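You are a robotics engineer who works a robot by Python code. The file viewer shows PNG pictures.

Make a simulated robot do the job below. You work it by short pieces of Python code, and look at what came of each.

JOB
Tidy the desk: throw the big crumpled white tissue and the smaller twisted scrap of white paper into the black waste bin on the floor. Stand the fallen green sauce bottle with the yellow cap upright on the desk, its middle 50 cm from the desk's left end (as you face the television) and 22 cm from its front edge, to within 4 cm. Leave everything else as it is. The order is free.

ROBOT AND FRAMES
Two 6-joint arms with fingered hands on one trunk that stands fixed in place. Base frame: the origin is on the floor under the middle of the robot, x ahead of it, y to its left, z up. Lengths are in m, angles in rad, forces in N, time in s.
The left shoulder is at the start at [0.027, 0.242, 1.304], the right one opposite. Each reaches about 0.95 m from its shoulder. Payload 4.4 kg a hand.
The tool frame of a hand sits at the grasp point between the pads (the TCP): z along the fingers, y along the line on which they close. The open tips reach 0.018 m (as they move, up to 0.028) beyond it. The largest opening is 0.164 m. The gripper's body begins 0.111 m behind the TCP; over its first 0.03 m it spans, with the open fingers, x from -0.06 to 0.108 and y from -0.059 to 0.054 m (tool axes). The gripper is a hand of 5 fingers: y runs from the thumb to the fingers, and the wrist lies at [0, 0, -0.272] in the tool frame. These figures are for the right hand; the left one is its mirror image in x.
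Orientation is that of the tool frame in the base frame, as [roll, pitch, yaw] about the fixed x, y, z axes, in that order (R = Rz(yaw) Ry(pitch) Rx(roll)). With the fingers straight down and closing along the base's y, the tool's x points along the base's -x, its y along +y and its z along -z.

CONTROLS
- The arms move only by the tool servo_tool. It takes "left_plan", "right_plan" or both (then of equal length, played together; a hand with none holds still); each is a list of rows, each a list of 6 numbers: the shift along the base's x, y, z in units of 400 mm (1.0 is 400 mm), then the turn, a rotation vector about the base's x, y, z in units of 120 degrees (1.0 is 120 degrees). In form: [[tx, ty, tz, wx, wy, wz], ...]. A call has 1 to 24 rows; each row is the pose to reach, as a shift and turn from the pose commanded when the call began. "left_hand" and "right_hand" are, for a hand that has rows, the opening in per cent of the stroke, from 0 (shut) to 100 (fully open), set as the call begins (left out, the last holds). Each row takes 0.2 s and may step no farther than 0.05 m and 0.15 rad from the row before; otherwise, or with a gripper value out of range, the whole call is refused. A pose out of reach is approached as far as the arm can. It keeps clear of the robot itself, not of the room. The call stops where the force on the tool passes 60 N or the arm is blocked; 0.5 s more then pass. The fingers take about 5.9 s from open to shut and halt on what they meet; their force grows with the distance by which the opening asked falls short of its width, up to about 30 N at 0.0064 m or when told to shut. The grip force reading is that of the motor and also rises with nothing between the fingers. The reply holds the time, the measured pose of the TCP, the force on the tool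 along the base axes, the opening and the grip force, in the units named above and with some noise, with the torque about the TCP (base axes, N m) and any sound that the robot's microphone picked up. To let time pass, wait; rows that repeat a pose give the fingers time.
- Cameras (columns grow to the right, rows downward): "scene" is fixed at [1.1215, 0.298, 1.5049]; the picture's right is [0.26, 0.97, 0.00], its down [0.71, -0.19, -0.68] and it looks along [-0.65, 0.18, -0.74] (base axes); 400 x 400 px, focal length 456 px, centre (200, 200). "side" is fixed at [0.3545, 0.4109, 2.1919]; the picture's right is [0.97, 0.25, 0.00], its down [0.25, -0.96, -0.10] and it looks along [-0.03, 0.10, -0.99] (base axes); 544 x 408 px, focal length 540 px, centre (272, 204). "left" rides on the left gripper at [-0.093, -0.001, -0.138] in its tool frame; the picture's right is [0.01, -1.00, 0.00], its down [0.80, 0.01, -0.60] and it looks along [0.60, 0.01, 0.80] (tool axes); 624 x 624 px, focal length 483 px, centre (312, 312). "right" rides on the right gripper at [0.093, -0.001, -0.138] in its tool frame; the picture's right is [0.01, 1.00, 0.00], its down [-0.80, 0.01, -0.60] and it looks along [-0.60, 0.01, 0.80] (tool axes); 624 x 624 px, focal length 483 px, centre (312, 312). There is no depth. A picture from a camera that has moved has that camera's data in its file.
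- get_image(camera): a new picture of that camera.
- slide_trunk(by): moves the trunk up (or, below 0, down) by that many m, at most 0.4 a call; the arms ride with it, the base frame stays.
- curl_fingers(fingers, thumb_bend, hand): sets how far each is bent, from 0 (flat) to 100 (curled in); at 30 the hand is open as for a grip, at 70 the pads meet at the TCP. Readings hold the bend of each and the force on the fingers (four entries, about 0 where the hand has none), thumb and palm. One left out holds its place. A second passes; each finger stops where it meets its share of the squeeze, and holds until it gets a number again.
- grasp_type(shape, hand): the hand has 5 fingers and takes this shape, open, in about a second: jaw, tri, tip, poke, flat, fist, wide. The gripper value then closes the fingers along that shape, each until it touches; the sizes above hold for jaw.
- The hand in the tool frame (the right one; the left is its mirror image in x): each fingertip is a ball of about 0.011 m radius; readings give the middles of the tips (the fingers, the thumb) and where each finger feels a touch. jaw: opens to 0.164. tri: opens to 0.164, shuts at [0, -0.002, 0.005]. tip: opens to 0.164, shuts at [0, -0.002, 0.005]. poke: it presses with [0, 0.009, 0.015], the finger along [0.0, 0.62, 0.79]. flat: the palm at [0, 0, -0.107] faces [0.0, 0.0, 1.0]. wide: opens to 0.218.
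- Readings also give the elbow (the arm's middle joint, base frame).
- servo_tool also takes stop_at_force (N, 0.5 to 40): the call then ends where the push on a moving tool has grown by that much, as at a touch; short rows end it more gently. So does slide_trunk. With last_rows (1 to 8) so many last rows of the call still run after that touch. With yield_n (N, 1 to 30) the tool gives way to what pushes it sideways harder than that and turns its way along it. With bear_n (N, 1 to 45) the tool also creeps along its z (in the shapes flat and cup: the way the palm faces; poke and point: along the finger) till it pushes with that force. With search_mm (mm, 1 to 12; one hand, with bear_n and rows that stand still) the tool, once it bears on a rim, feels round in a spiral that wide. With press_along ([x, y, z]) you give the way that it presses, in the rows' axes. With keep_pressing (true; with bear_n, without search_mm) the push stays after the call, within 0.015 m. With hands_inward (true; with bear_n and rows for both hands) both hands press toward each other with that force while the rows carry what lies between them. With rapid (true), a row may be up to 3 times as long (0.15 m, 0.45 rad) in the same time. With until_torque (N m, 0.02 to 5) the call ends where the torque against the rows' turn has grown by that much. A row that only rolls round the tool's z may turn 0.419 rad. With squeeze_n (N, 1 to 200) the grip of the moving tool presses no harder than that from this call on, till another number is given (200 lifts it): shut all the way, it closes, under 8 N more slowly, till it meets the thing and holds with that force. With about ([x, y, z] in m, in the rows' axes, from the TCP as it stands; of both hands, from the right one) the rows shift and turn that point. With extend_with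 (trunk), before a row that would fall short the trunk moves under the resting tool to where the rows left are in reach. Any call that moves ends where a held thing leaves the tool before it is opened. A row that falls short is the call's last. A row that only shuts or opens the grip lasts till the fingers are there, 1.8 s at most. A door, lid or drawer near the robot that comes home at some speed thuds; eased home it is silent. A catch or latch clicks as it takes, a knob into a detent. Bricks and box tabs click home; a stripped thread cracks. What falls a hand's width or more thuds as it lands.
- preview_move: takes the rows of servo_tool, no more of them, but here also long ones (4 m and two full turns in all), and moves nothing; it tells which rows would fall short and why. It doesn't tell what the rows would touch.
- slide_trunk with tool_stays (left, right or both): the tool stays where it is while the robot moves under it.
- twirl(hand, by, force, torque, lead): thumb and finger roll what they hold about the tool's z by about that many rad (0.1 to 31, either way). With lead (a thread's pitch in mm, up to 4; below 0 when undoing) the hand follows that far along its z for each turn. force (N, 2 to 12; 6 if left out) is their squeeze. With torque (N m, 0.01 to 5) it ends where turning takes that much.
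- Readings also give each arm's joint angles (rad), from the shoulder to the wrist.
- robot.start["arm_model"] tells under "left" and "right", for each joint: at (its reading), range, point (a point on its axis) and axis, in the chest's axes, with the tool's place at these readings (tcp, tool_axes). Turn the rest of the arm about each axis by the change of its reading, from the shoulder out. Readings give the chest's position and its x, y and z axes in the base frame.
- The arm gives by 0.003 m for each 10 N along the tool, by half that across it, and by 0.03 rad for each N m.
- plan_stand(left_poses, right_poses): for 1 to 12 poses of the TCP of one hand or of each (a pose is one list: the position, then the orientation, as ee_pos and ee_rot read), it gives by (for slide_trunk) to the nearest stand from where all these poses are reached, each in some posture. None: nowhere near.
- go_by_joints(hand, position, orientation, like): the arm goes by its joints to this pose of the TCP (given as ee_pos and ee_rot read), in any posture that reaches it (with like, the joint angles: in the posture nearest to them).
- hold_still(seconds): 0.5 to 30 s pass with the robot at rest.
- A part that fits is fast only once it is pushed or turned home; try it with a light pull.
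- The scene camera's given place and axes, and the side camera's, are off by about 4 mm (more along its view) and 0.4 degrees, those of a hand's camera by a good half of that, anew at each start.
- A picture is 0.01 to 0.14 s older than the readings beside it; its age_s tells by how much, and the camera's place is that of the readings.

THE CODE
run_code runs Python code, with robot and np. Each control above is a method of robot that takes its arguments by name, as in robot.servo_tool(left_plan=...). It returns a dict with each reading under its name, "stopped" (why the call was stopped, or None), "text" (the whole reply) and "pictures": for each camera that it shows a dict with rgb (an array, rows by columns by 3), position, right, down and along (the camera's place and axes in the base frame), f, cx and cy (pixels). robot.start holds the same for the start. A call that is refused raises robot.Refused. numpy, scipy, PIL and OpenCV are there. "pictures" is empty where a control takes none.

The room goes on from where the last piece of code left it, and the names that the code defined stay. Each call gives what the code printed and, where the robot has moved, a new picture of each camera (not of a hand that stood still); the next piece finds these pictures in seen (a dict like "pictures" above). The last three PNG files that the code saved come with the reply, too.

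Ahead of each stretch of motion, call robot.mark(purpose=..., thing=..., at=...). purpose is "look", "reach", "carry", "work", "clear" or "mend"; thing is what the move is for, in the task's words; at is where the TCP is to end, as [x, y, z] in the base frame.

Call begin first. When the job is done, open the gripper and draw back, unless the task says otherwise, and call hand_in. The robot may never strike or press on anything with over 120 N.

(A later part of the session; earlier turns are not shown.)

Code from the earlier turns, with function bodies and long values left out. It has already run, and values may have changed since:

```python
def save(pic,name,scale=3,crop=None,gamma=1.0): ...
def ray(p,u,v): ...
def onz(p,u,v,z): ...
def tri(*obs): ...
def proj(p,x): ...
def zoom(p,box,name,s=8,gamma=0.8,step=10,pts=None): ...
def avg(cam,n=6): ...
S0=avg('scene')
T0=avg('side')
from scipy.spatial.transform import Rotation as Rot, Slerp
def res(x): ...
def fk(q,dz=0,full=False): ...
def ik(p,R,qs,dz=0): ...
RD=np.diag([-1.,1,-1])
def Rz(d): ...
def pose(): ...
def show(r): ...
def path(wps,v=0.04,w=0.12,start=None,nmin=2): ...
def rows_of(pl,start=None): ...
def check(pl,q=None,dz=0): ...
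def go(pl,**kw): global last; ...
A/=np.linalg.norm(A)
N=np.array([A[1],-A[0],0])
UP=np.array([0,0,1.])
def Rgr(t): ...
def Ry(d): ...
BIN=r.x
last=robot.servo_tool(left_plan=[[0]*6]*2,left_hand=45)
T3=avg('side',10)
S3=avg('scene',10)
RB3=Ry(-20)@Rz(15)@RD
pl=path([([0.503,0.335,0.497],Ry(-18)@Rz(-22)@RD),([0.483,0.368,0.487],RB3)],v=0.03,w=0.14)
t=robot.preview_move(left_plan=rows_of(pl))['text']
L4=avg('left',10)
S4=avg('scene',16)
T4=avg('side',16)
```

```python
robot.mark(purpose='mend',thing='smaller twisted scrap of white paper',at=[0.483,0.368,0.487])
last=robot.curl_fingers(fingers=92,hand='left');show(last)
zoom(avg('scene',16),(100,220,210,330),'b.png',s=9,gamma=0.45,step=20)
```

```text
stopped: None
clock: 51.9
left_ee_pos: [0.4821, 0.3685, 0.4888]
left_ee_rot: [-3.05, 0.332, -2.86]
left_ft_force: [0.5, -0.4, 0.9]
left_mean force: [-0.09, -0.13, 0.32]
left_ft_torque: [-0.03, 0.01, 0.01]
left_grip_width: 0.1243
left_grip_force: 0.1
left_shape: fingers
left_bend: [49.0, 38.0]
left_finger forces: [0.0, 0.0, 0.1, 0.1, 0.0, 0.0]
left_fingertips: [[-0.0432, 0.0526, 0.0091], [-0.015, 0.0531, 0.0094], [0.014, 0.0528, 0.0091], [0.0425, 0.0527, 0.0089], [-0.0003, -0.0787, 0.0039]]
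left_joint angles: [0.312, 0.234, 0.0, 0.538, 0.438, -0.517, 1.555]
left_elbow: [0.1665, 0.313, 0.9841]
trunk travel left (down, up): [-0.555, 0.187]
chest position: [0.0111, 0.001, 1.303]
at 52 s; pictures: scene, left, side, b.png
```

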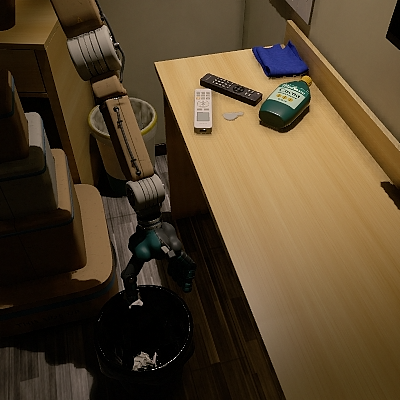

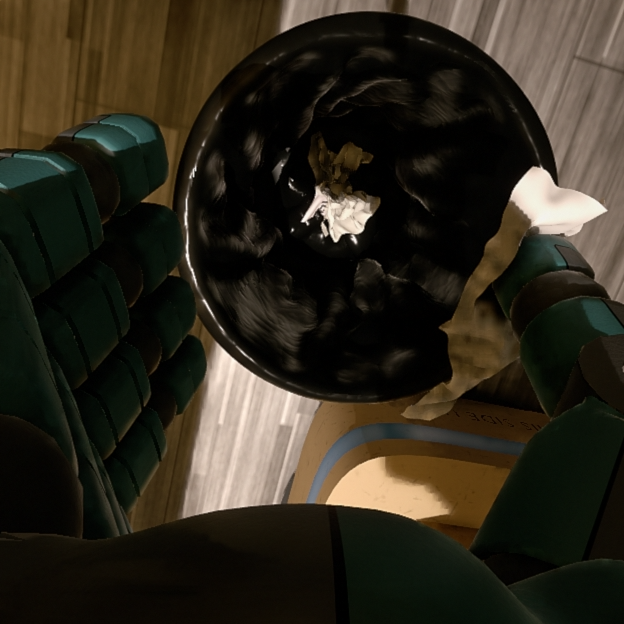

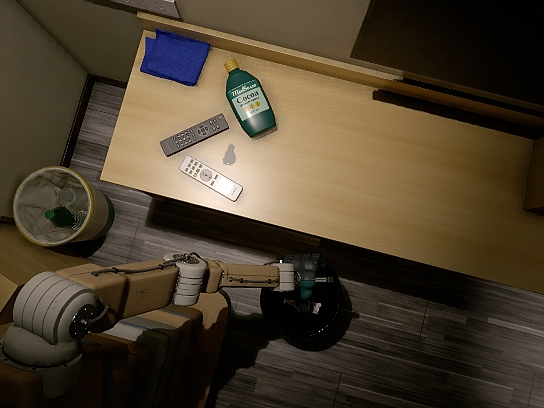

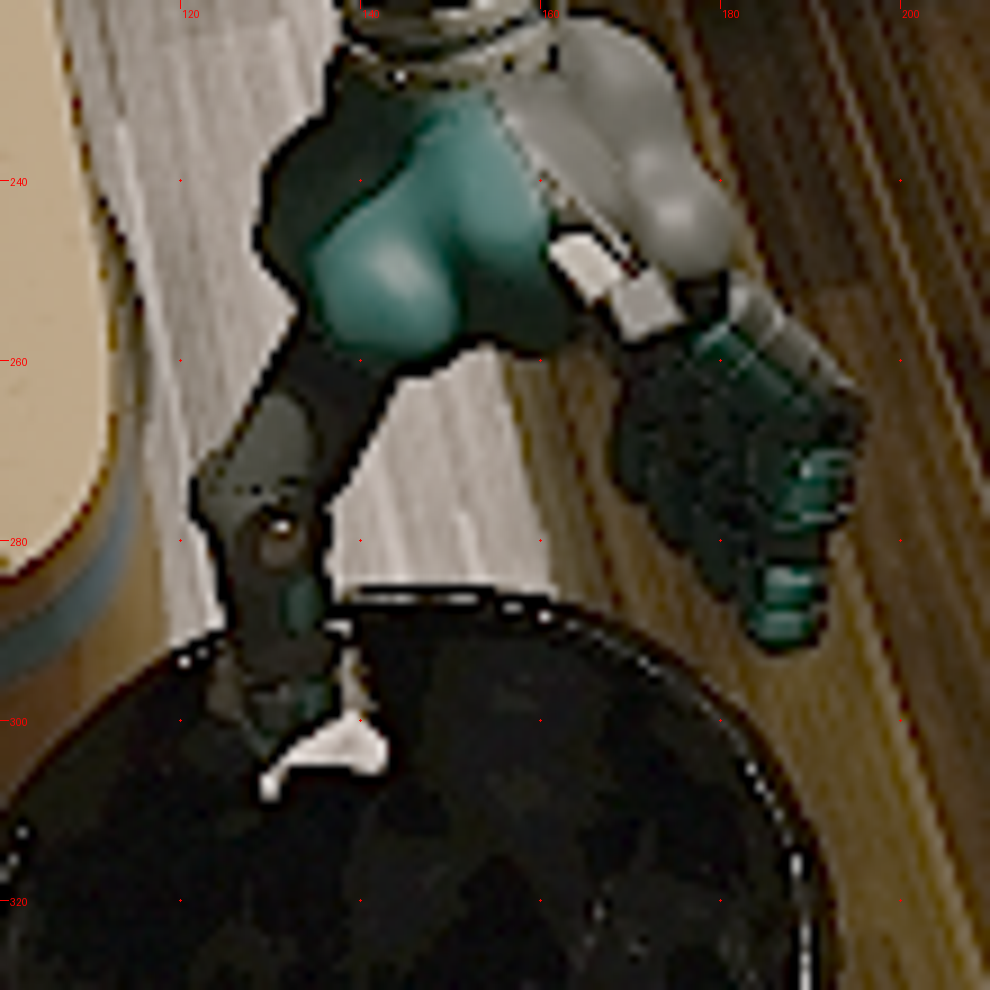

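```python
for i in range(6):
    last=robot.hold_still(seconds=0.7);print(last['clock'],last['left_bend'],last['left_fingertips'][2],last['left_fingertips'][4],last['left_finger forces'])
    if last['left_bend'][0]>=91:break
zoom(avg('scene',16),(100,220,210,330),'b.png',s=9,gamma=0.45,step=20)
```

```text
52.6 [57.0, 38.0] [0.0136, 0.0363, 0.0076] [-0.0003, -0.0787, 0.0039] [0.0, 0.0, 0.0, 0.0, 0.1, 0.0]
53.3 [65.0, 38.0] [0.0148, 0.0218, 0.0038] [-0.0003, -0.0787, 0.0039] [0.0, 0.0, 0.1, 0.0, 0.1, 0.0]
54.0 [73.0, 38.0] [0.0137, 0.0075, -0.0025] [-0.0003, -0.0787, 0.0039] [0.0, 0.0, 0.0, 0.0, 0.1, 0.0]
54.7 [78.0, 38.0] [0.0135, -0.0049, -0.0108] [-0.0003, -0.0787, 0.0039] [0.1, 0.0, 0.0, 0.1, 0.1, 0.0]
55.4 [84.0, 38.0] [0.0138, -0.017, -0.0186] [-0.0003, -0.0787, 0.0039] [0.0, 0.1, 0.0, 0.0, 0.0, 0.0]
56.1 [88.0, 38.0] [0.0142, -0.0227, -0.0275] [-0.0003, -0.0787, 0.0039] [0.0, 0.0, 0.0, 0.1, 0.0, 0.0]
at 56 s; pictures: scene, left, side, b.png
```

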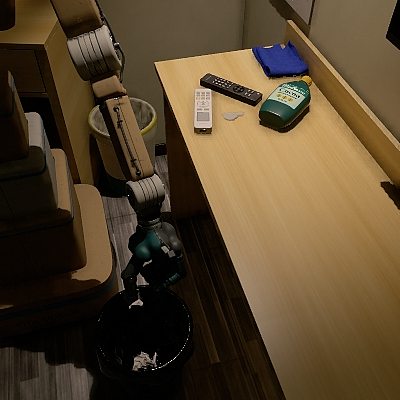

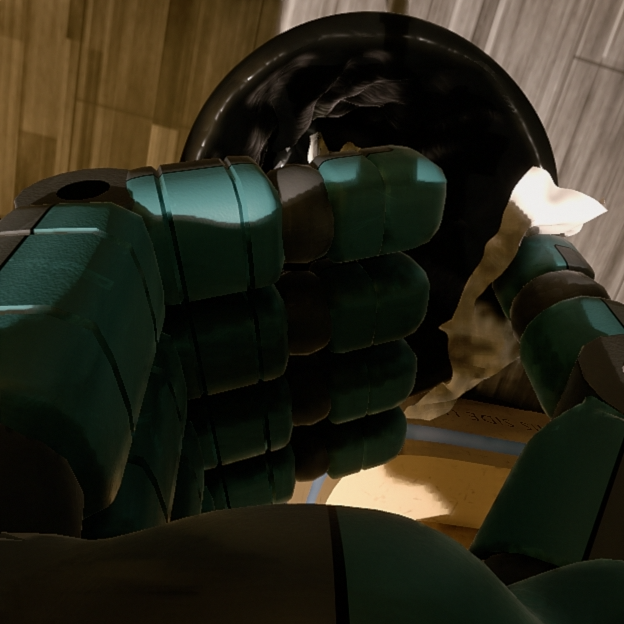

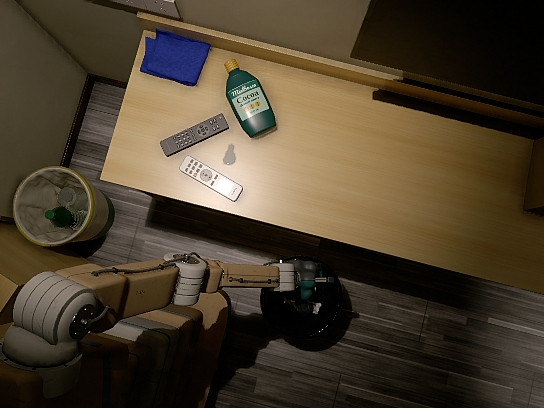

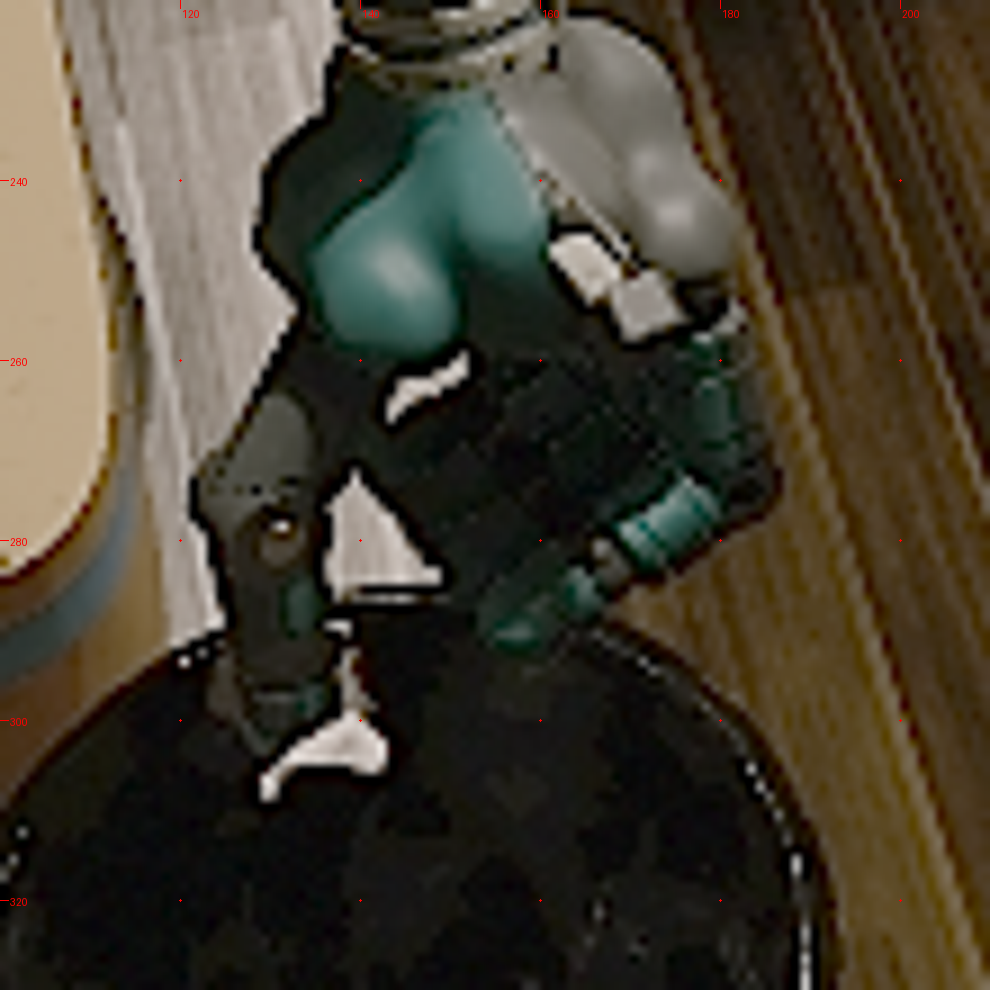

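```python
robot.mark(purpose='mend',thing='smaller twisted scrap of white paper',at=[0.494,0.330,0.487])
last=robot.curl_fingers(thumb_bend=62,hand='left');print(last['left_bend'],last['left_fingertips'])
pl=path([([0.494,0.330,0.487],RB3)],v=0.008)
go(pl)
zoom(avg('scene',16),(100,220,210,330),'b.png',s=9,gamma=0.45,step=20)
zoom(avg('left',8),(200,100,624,520),'a.png',s=2.5,gamma=0.5,step=40)
```

```text
[92.0, 58.0] [[-0.0435, -0.0259, -0.0372], [-0.0137, -0.0261, -0.0366], [0.0141, -0.0264, -0.0374], [0.0431, -0.0259, -0.0366], [0.0, -0.0435, 0.006]]
stopped: None
clock: 59.3
left_ee_pos: [0.4949, 0.3317, 0.4861]
left_ee_rot: [-3.044, 0.338, -2.858]
left_ft_force: [0.5, 0.2, -0.8]
left_ft_torque: [-0.01, -0.06, 0.01]
left_grip_width: 0.045
left_grip_force: 0.1
left_shape: fingers
left_bend: [92.0, 62.0]
left_finger forces: [0.0, 0.1, 0.1, 0.1, 0.0, 0.0]
left_fingertips: [[-0.0428, -0.0268, -0.0379], [-0.0152, -0.0264, -0.0377], [0.0144, -0.0264, -0.0378], [0.0426, -0.026, -0.0381], [0.0003, -0.0322, 0.004]]
left_joint angles: [0.349, 0.178, 0.0, 0.497, 0.342, -0.487, 1.641]
left_elbow: [0.1763, 0.2951, 0.9861]
left joints allow a turn about the tool's z of: [4.538, -1.396]
trunk travel left (down, up): [-0.555, 0.187]
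chest position: [0.0111, 0.0007, 1.303]
at 59 s; pictures: scene, left, side, b.png, a.png
```

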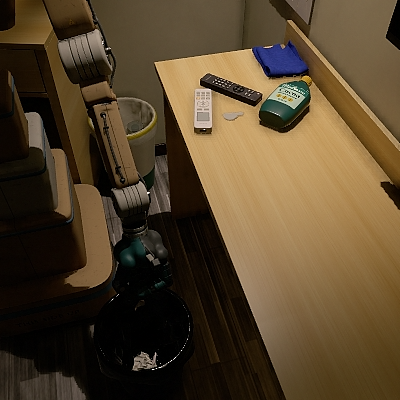

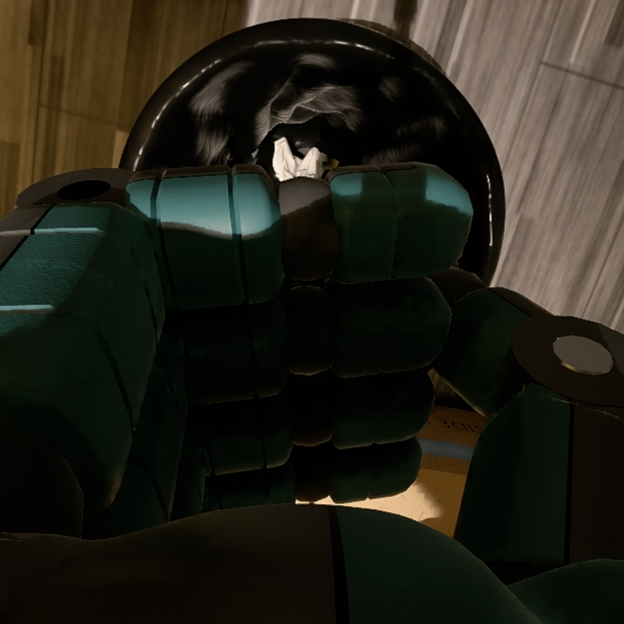

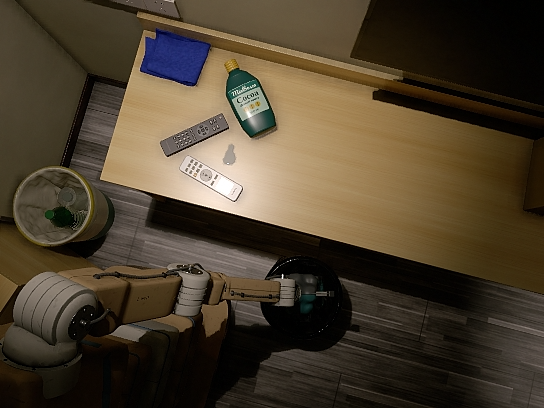

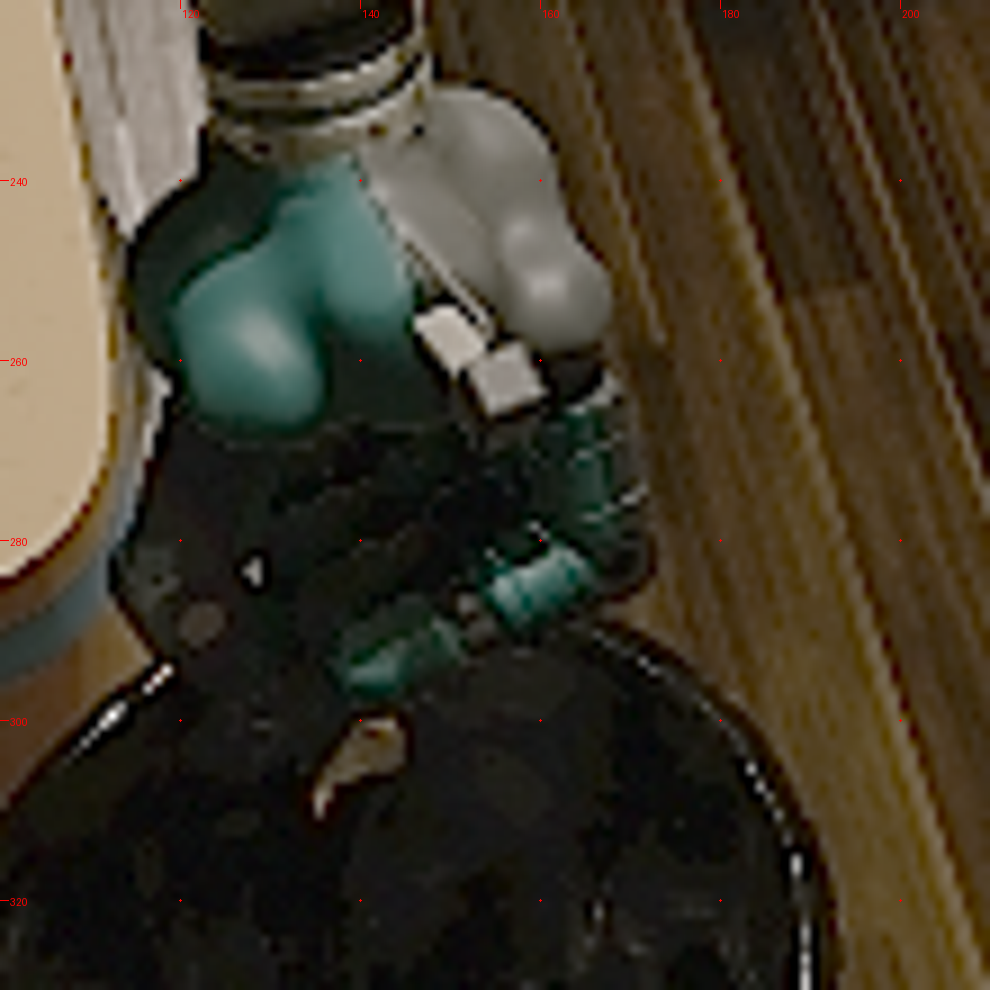

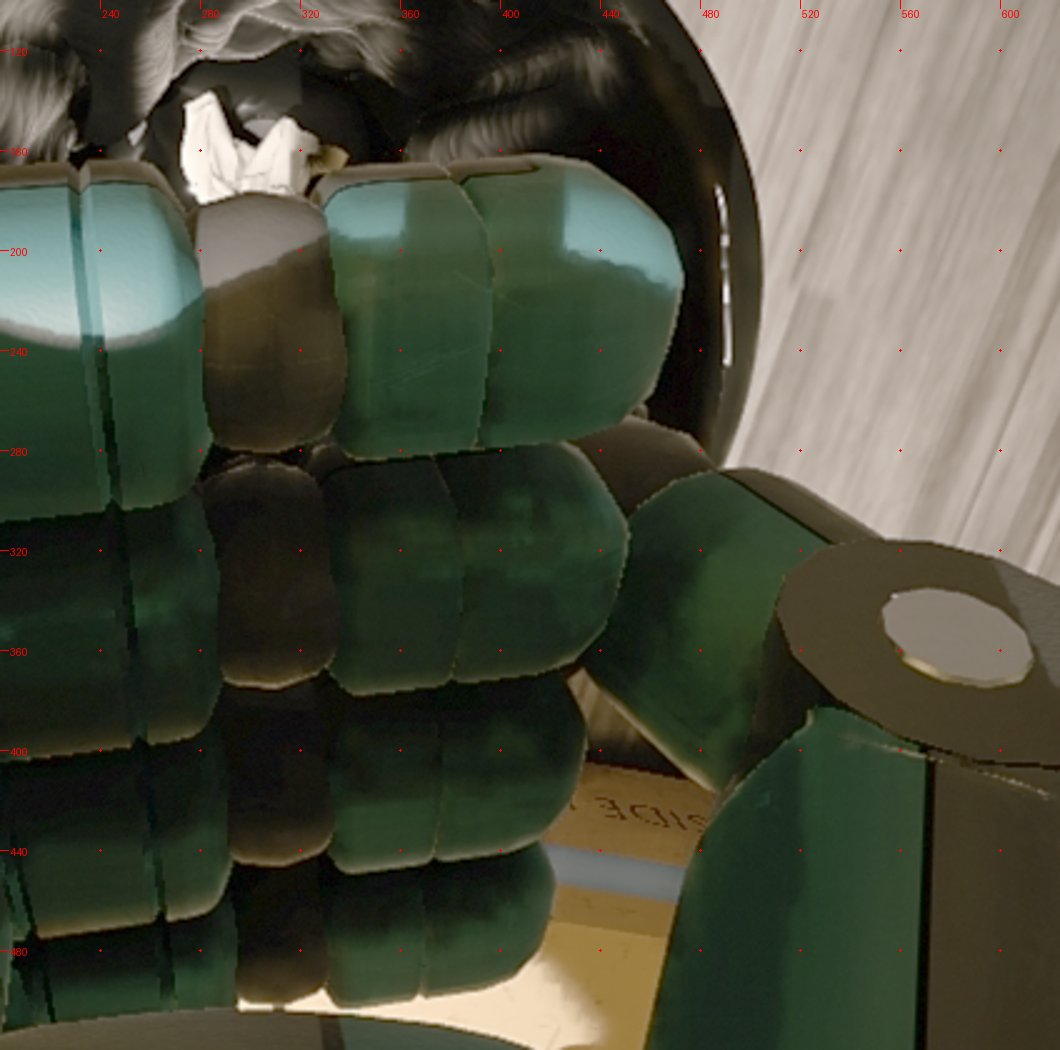

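```python
robot.mark(purpose='mend',thing='smaller twisted scrap of white paper',at=[0.494,0.330,0.487])
last=robot.curl_fingers(fingers=55,hand='left');print(last['left_bend'],last['left_fingertips'],last['left_finger forces'])
for i in range(5):
    if last['left_bend'][0]<=57:break
    last=robot.hold_still(seconds=0.7);print(last['clock'],last['left_bend'],last['left_fingertips'],last['left_finger forces'])
zoom(avg('scene',16),(90,260,210,390),'b.png',s=8,gamma=0.45,step=20)
```

```text
[84.0, 62.0] [[-0.0433, -0.013, -0.0233], [-0.0142, -0.0127, -0.0232], [0.0137, -0.0137, -0.023], [0.0429, -0.0132, -0.0233], [0.0003, -0.0313, 0.0041]] [0.0, 0.1, 0.0, 0.0, 0.0, 0.0]
61.4 [78.0, 62.0] [[-0.0431, -0.0015, -0.0128], [-0.0139, -0.0012, -0.0132], [0.0139, -0.0005, -0.0126], [0.0428, -0.0012, -0.0136], [0.0003, -0.0313, 0.0041]] [0.1, 0.1, 0.1, 0.0, 0.0, 0.0]
62.1 [72.0, 62.0] [[-0.0433, 0.0117, -0.0056], [-0.0145, 0.0125, -0.0067], [0.0143, 0.0126, -0.0059], [0.0426, 0.0119, -0.0056], [0.0003, -0.0313, 0.0041]] [0.0, 0.0, 0.1, 0.1, 0.0, 0.0]
62.9 [64.0, 62.0] [[-0.0431, 0.0256, 0.0001], [-0.0142, 0.0264, 0.0008], [0.0141, 0.0265, 0.0004], [0.0418, 0.0264, 0.0004], [0.0003, -0.0313, 0.0041]] [0.1, 0.0, 0.0, 0.0, 0.0, 0.1]
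63.5 [59.0, 62.0] [[-0.0425, 0.0346, 0.0028], [-0.0141, 0.0347, 0.0028], [0.0139, 0.0352, 0.0034], [0.0433, 0.0347, 0.0027], [0.0003, -0.0313, 0.0041]] [0.0, 0.0, 0.0, 0.1, 0.1, 0.0]
64.2 [57.0, 62.0] [[-0.0436, 0.0389, 0.0055], [-0.014, 0.0392, 0.0046], [0.0141, 0.0389, 0.0047], [0.0427, 0.0386, 0.0052], [0.0003, -0.0313, 0.0041]] [0.1, 0.1, 0.0, 0.0, 0.0, 0.1]
at 64 s; pictures: scene, left, side, b.png
```

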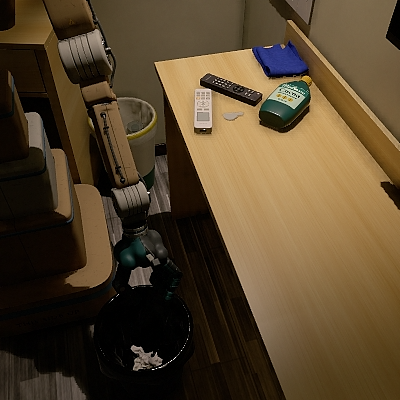

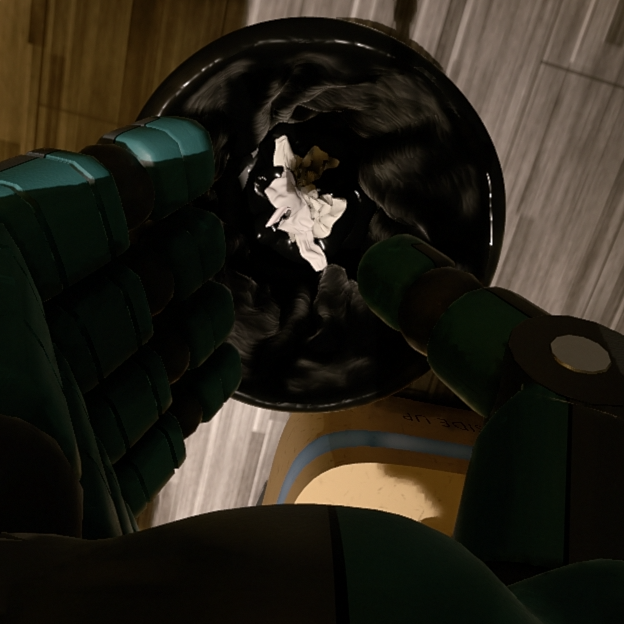

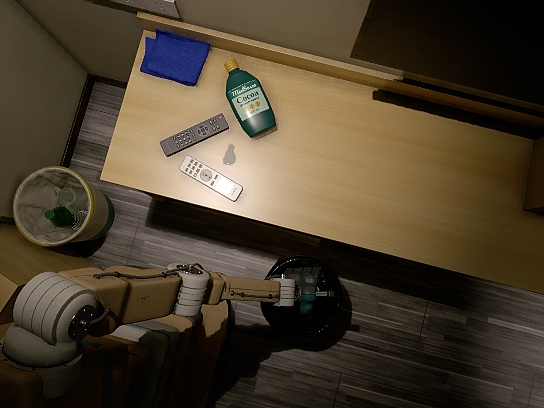

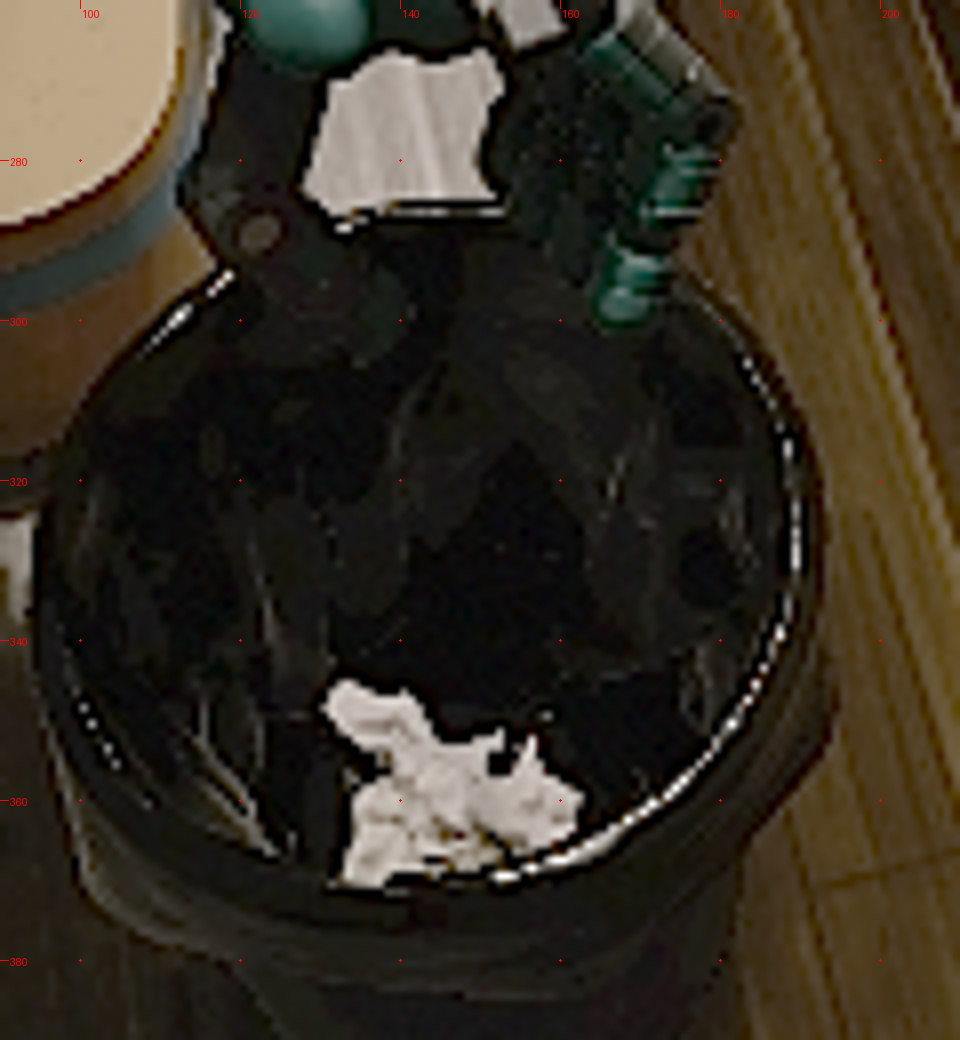

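```python
print('TV corner',tri((T0,351,57.3),(S0,386,36.7)))
p4=np.array([0.4819,0.3688,0.4887]);R4=Rot.from_euler('xyz',[-3.05,0.332,-2.86]).as_matrix()
x,_=tri((T4,331,280),(S4,172.5,257));print('camera outer edge in tool',R4.T@(x-p4),_)
print('rail foot',onz(T3,240,53.5,.75),onz(S3,320,91,.75),onz(S3,330,102,.75))
zoom(T3,(205,45,295,150),'a.png',s=11,gamma=0.7)
zoom(S3,(250,65,325,140),'b.png',s=14,gamma=0.6)
```

```text
TV corner (array([0.4072, 0.8731, 1.0653]), [0.0033, 0.0033])
camera outer edge in tool [-0.107   0.0011 -0.1506] [0.0024, 0.0024]
rail foot [0.1242 0.9391 0.75  ] [0.1296 0.9263 0.75  ] [0.1863 0.93   0.75  ]
at 64 s; pictures: a.png, b.png
```

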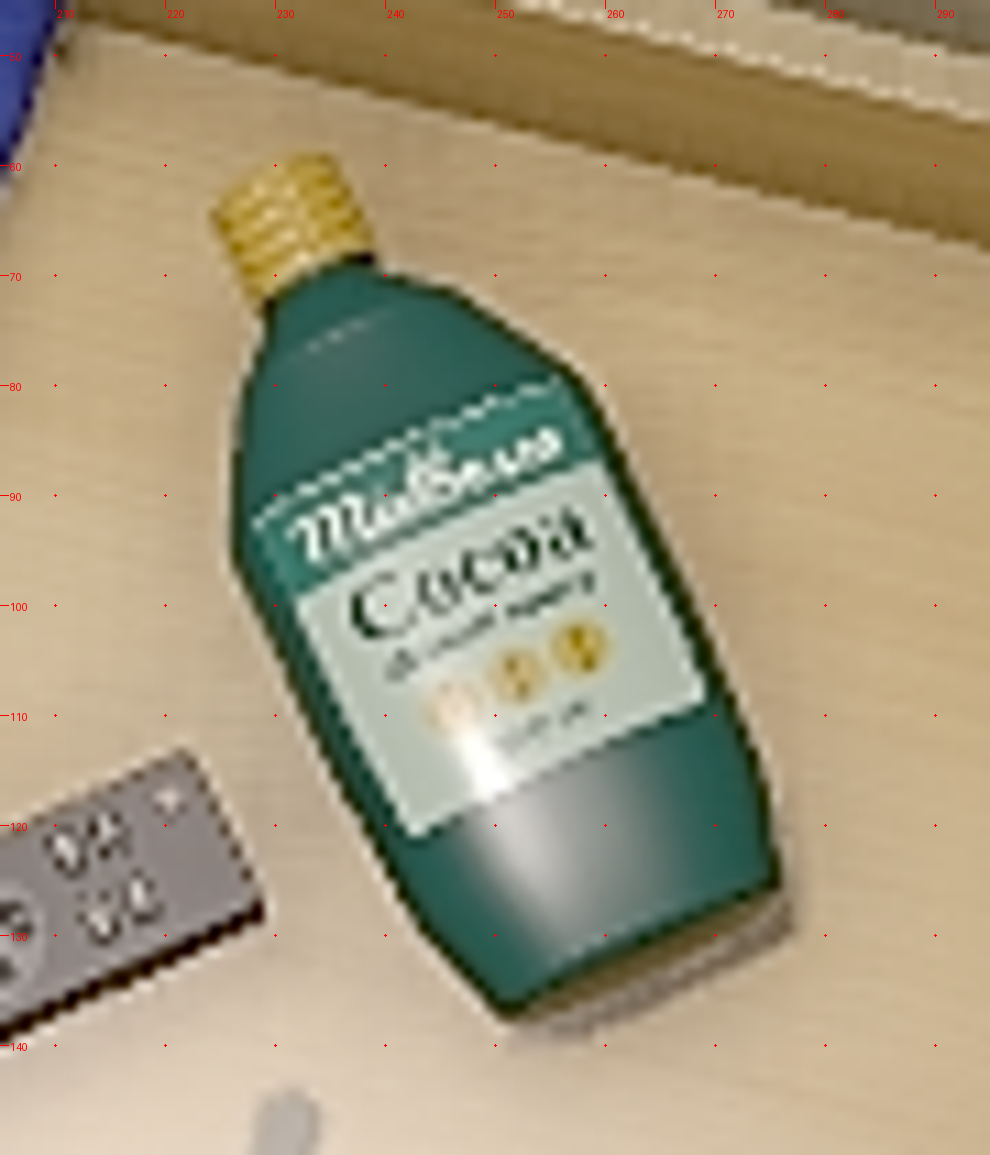

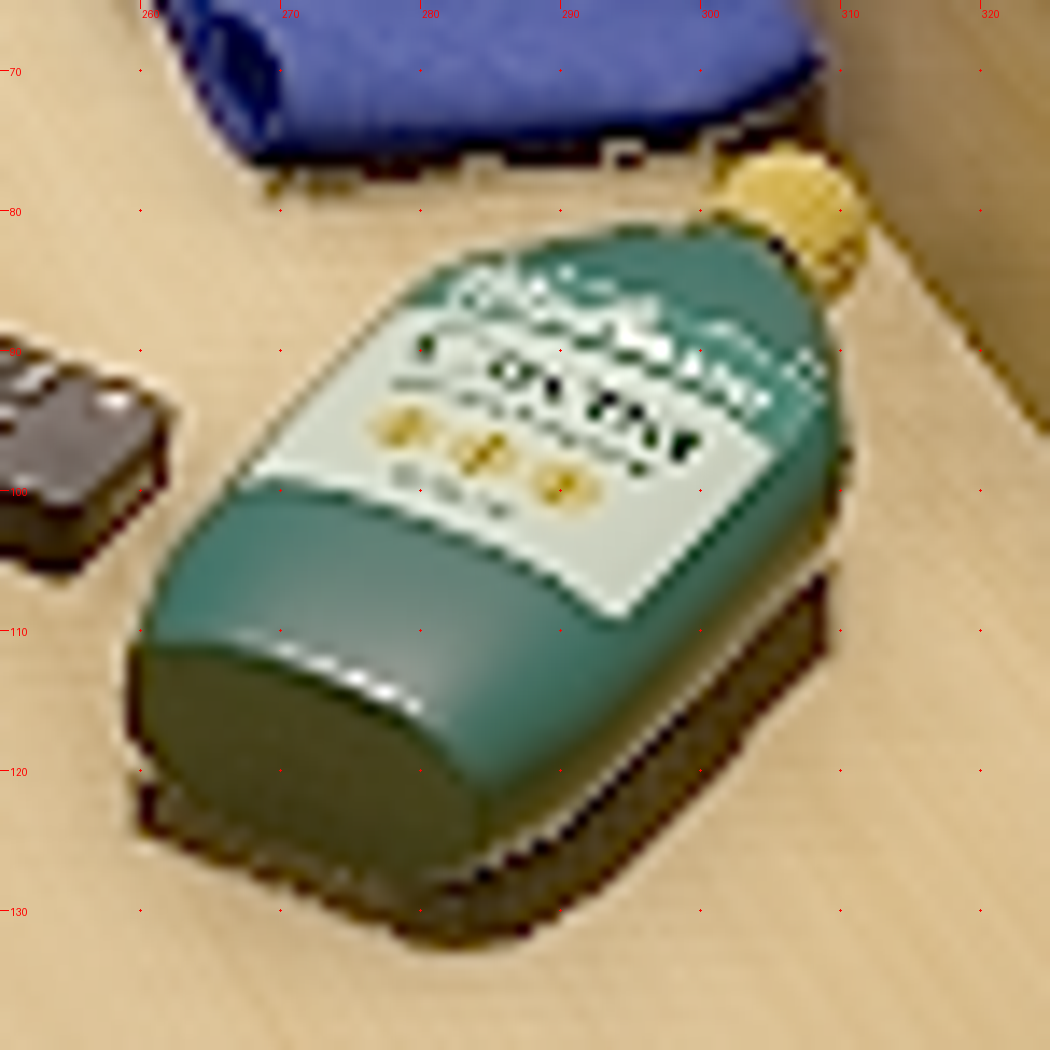

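```python
B0=np.array([0.247,0.7345,0.775]);RG_=Rgr(6)
pg=B0+0.116*A;pre=pg+[0,0,0.075]
pl=path([([0.475,0.34,0.70],Rz(-8)@Ry(-10)@RD),([0.43,0.415,0.84],Rz(-22)@Ry(-5)@RD),([0.23,0.735,0.875],Rgr(3)),(pre,RG_)],v=0.047,w=0.135)
check(pl);t=robot.preview_move(left_plan=rows_of(pl))['text'];print(len(pl),t)
if t.startswith('every'):
    robot.mark(purpose='reach',thing='fallen green sauce bottle with the yellow cap',at=[float(x) for x in pg.round(3)])
    go(pl,left_hand=74,squeeze_n=200)
```

```text
[0.495  0.3318 0.5043] [ 0.31  0.19  0.    0.62  0.31 -0.59  1.64] 0.0 elbow [0.16 0.3  0.98]
[0.4936 0.3322 0.5407] [ 0.22  0.2   0.    0.89  0.28 -0.81  1.63] 0.0 elbow [0.13 0.31 0.97]
[0.4901 0.3334 0.5861] [ 0.17  0.22  0.    1.13  0.27 -1.02  1.59] 0.0 elbow [0.11 0.32 0.97]
[0.485  0.3354 0.6313] [ 0.14  0.25  0.    1.31  0.28 -1.21  1.54] 0.0 elbow [0.1  0.33 0.97]
[0.4786 0.3382 0.6764] [ 0.13  0.28  0.    1.46  0.31 -1.39  1.48] 0.0 elbow [0.1  0.34 0.97]
[0.4714 0.3433 0.721 ] [ 0.13  0.33  0.    1.59  0.35 -1.54  1.44] 0.0 elbow [0.1  0.36 0.98]
[0.4624 0.3572 0.7634] [ 0.14  0.41  0.    1.69  0.44 -1.66  1.43] 0.0 elbow [0.1  0.38 0.99]
[0.4512 0.3774 0.8026] [ 0.14  0.52  0.    1.77  0.56 -1.75  1.43] 0.0 elbow [0.1  0.42 1.  ]
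[0.4358 0.4052 0.8348] [ 0.13  0.66  0.    1.82  0.71 -1.78  1.41] 0.0 elbow [0.1  0.46 1.03]
[0.4133 0.4424 0.8476] [ 0.07  0.81  0.    1.84  0.86 -1.72  1.35] 0.0 elbow [0.07 0.5  1.06]
[0.3898 0.4807 0.8554] [-0.02  0.97  0.    1.83  1.   -1.62  1.28] 0.0 elbow [0.05 0.53 1.1 ]
[0.3661 0.5191 0.8612] [-0.11  1.13  0.    1.81  1.14 -1.49  1.19] 0.0 elbow [0.02 0.56 1.15]
[0.3421 0.5576 0.8658] [-0.22  1.27  0.    1.77  1.27 -1.35  1.08] 0.0 elbow [0.   0.58 1.2 ]
[0.3181 0.5962 0.8693] [-0.33  1.4   0.    1.71  1.41 -1.22  0.93] 0.0 elbow [-0.01  0.59  1.24]
[0.2939 0.6347 0.872 ] [-0.44  1.5   0.    1.64  1.55 -1.1   0.76] 0.0 elbow [-0.01  0.59  1.28]
[0.2696 0.6731 0.8738] [-0.53  1.57  0.    1.54  1.69 -1.03  0.56] 0.0 elbow [-0.02  0.6   1.3 ]
[0.2451 0.7115 0.8748] [-0.58  1.59  0.    1.43  1.79 -1.    0.35] 0.0 elbow [-0.02  0.6   1.31]
[0.2204 0.7498 0.8739] [-0.59  1.56  0.    1.29  1.86 -1.03  0.15] 0.0 elbow [-0.02  0.59  1.3 ]
[0.196  0.7868 0.8639] [-0.51  1.47  0.    1.1   1.85 -1.11 -0.03] 0.0 elbow [-0.03  0.59  1.27]
[0.18   0.8109 0.8547] [-0.42  1.41  0.    0.95  1.82 -1.18 -0.15] 0.0 elbow [-0.02  0.59  1.25]
[0.1719 0.8229 0.85  ] [-0.36  1.38  0.    0.85  1.8  -1.22 -0.22] 0.0 elbow [-0.02  0.59  1.24]
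21 every row is in reach
left fingertips at the last pose, as now bent (base frame): [[0.23, 0.813, 0.85], [0.211, 0.836, 0.847], [0.193, 0.857, 0.844], [0.175, 0.879, 0.841], [0.148, 0.801, 0.847]]
stopped: None
clock: 69.0
left_ee_pos: [0.1738, 0.8222, 0.8492]
left_ee_rot: [-3.137, 0.11, 2.269]
left_ft_force: [-0.6, 0.0, 0.4]
left_ft_torque: [0.02, -0.01, -0.03]
left_grip_width: 0.1213
left_grip_force: 0.1
left_shape: jaw
left_bend: [41.0, 40.0]
left_finger forces: [0.0, 0.0, 0.0, 0.0, 0.0, 0.0]
left_fingertips: [[-0.0433, 0.0712, 0.0069], [-0.0137, 0.071, 0.0064], [0.014, 0.0718, 0.0069], [0.043, 0.0717, 0.0068], [-0.0003, -0.0744, 0.0028]]
left_joint angles: [-0.415, 1.401, 0.0, 0.892, 1.848, -1.19, -0.22]
left_elbow: [-0.0242, 0.589, 1.2482]
left joints allow a turn about the tool's z of: [2.793, -3.142]
trunk travel left (down, up): [-0.555, 0.187]
chest position: [0.0086, 0.006, 1.3029]
at 69 s; pictures: scene, left, side
```

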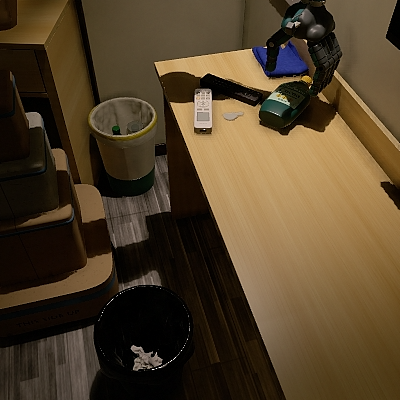

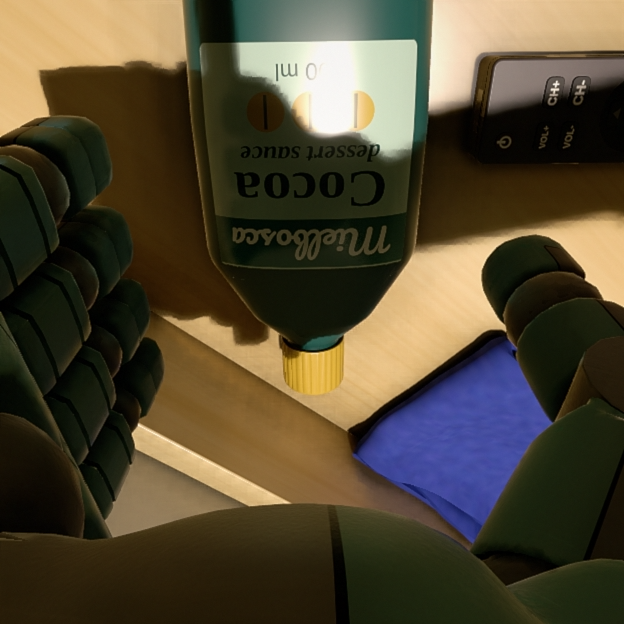

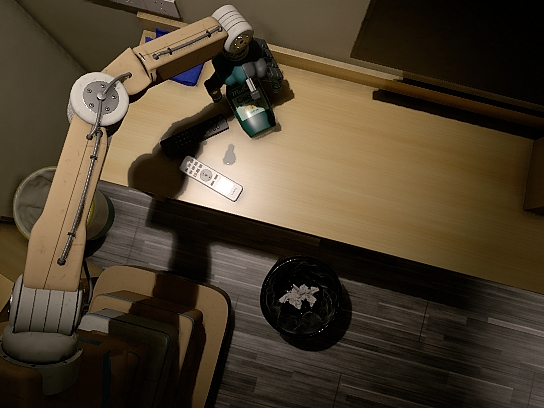

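```python
L5=avg('left',8)
BF=np.c_[A,N,UP]
def bf(x): return (BF.T@(x-B0)).round(4)
for n,uv,z in [('hipL',(182,0),.775),('L',(196,150),.775),('shL',(208,252),.775),('hipR',(433,0),.775),('R',(425,150),.775),('shR',(415,250),.775),('capL',(281,345),.775),('capR',(345,343),.775),('captop',(313,394),.791),('remote c',(482,163),.769),('remote foot',(472,150),.75),('remote c2',(493,57),.769),('rail',(152,312),.75),('rail',(345,428),.75),('railtop',(140,426),.828),('railtop',(291,503),.828)]:
    x=onz(L5,*uv,z);print(n,x,bf(x))
for n,a,b,c in [('label br',(201,42),(269,108.3),(294.3,109)),('label bl',(417,40),(242.3,121),(267,99.3)),('label tr',(215,216),(259.5,87),(305.3,97.3)),('dot r',(265,112),(257.7,103.7),(290.3,99.8))]:
    x,e=tri((L5,*a),(T0,*b),(S0,*c));print(n,bf(x),e)
zoom(avg('scene',12),(240,0,370,140),'b.png',s=8,gamma=0.5,step=20)
zoom(L5,(160,0,560,420),'a.png',s=2.7,gamma=0.5,step=20)
```

```text
hipL [0.267  0.7876 0.775 ] [0.0275 0.0496 0.    ]
L [0.2327 0.8319 0.775 ] [0.0835 0.0521 0.    ]
shL [0.2016 0.8699 0.775 ] [0.1326 0.053  0.    ]
hipR [0.1921 0.7263 0.775 ] [ 0.0293 -0.0471  0.    ]
R [0.1539 0.7674 0.775 ] [ 0.0854 -0.0497  0.    ]
shR [0.1229 0.8041 0.775 ] [ 0.1334 -0.0495  0.    ]
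capL [0.1397 0.8913 0.775 ] [0.189  0.0197 0.    ]
capR [0.1131 0.8678 0.775 ] [ 0.1883 -0.0158  0.    ]
captop [0.1123 0.8967 0.791 ] [0.2109 0.0023 0.016 ]
remote c [0.1274 0.755  0.769 ] [ 0.093  -0.0779 -0.006 ]
remote foot [0.1281 0.7532 0.75  ] [ 0.0912 -0.0785 -0.025 ]
remote c2 [0.1573 0.7234 0.769 ] [ 0.0496 -0.0756 -0.006 ]
rail [0.2039 0.9354 0.75  ] [ 0.1811  0.0972 -0.025 ]
rail [0.054  0.9329 0.75  ] [ 0.2761 -0.0187 -0.025 ]
railtop [0.1828 0.9392 0.828 ] [0.1976 0.0836 0.053 ]
railtop [0.094  0.9374 0.828 ] [0.2537 0.0147 0.053 ]
label br [0.0435 0.0376 0.0224] [0.003, 0.0046, 0.0038]
label bl [ 0.044  -0.0412  0.0194] [0.0033, 0.0046, 0.0047]
label tr [0.1077 0.0396 0.022 ] [0.0032, 0.004, 0.0049]
dot r [0.0662 0.015  0.0281] [0.0033, 0.0046, 0.0048]
at 69 s; pictures: b.png, a.png
```

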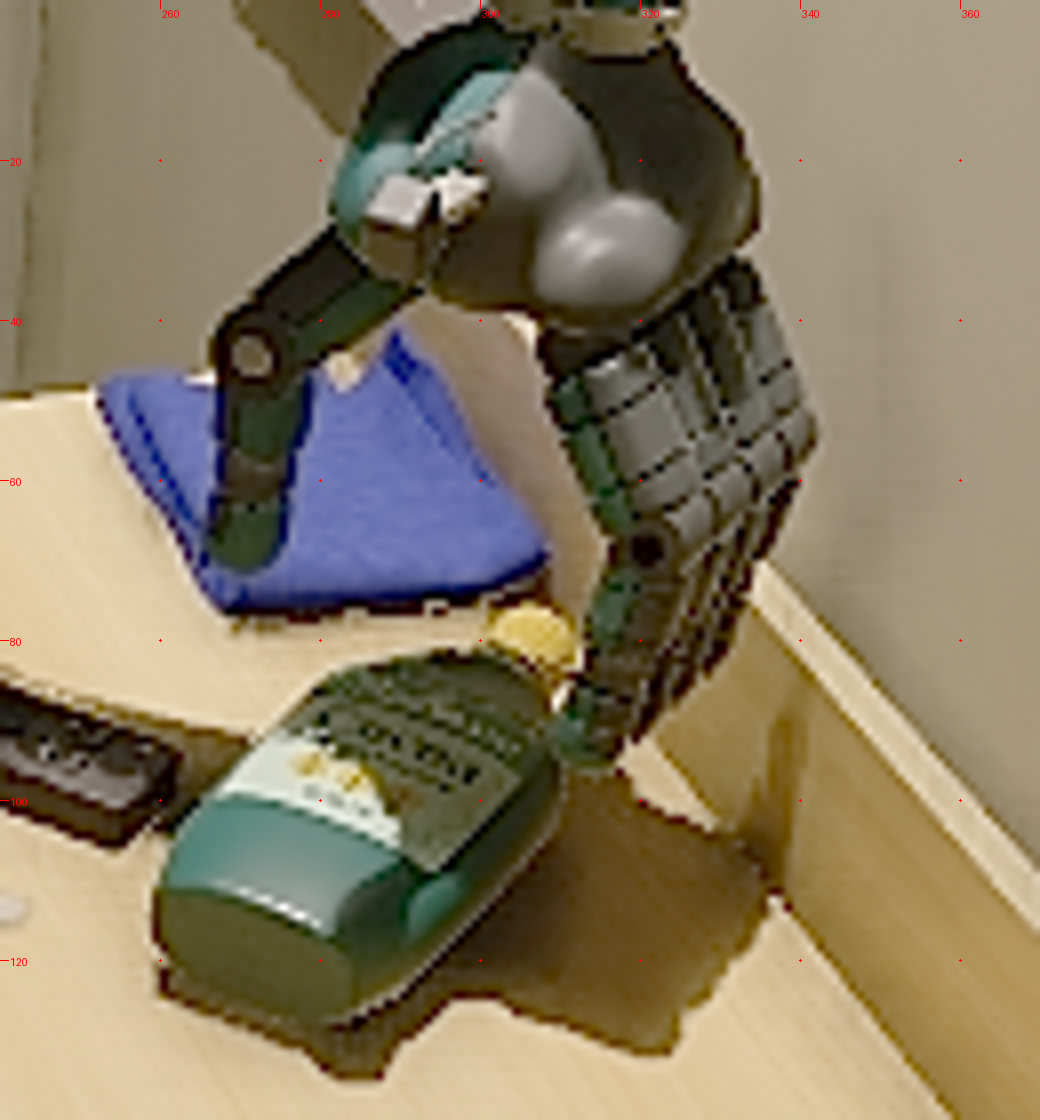

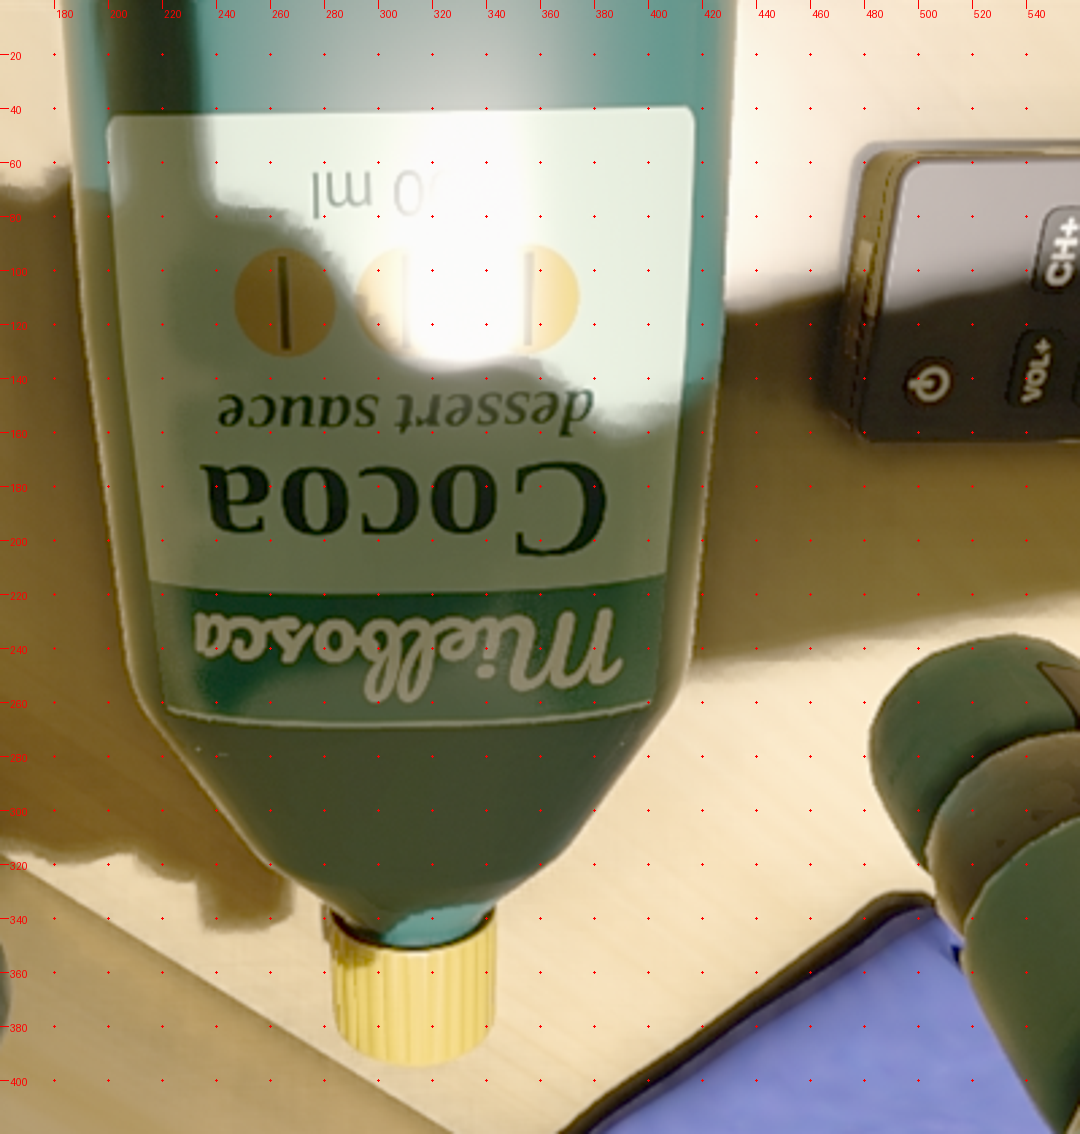

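```python
S5=avg('scene',12);T5=avg('side',12)
p5,R5=pose()
for z in (0.89,0.90,0.91,0.92):
    x=onz(S5,342,55,z);print(x,R5.T@(x-p5))
def on_tool_x(pic,u,v,xt,p,R):
    o,d=ray(pic,u,v);o=R.T@(o-p);d=R.T@d;return o+d*(xt-o[0])/d[0]
print('index PIP',on_tool_x(S5,320.7,68.5,-0.055,p5,R5),'index tip',on_tool_x(S5,313.5,91.5,-0.043,p5,R5),'thumb joint',on_tool_x(S5,271.5,44,-0.016,p5,R5),'thumb tip',on_tool_x(S5,270.5,66.5,0,p5,R5))
print('rail top from scene',onz(S5,334,74.5,0.828),onz(S5,370,117,0.828))
zoom(T5,(195,10,305,120),'a.png',s=9,gamma=0.5,step=10,pts=[p5+R5@np.array([0.055,y,-0.06]) for y in (0.085,0.095)]+[p5+R5@np.array(t) for t in last['left_fingertips']]+[[x,0.937,0.905] for x in np.arange(0.12,0.28,0.01)])
```

```text
[0.1791 0.9354 0.89  ] [ 0.0783  0.0766 -0.05  ]
[0.1945 0.925  0.9   ] [ 0.0595  0.0817 -0.0581]
[0.2098 0.9147 0.91  ] [ 0.0407  0.0867 -0.0661]
[0.2251 0.9043 0.92  ] [ 0.022   0.0918 -0.0741]
index PIP [-0.055   0.0719 -0.06  ] index tip [-0.043   0.0652  0.0089] thumb joint [-0.016  -0.083  -0.0615] thumb tip [ 0.     -0.0814  0.0059]
rail top from scene [0.1706 0.9316 0.828 ] [0.3647 0.9307 0.828 ]
at 69 s; pictures: a.png
```

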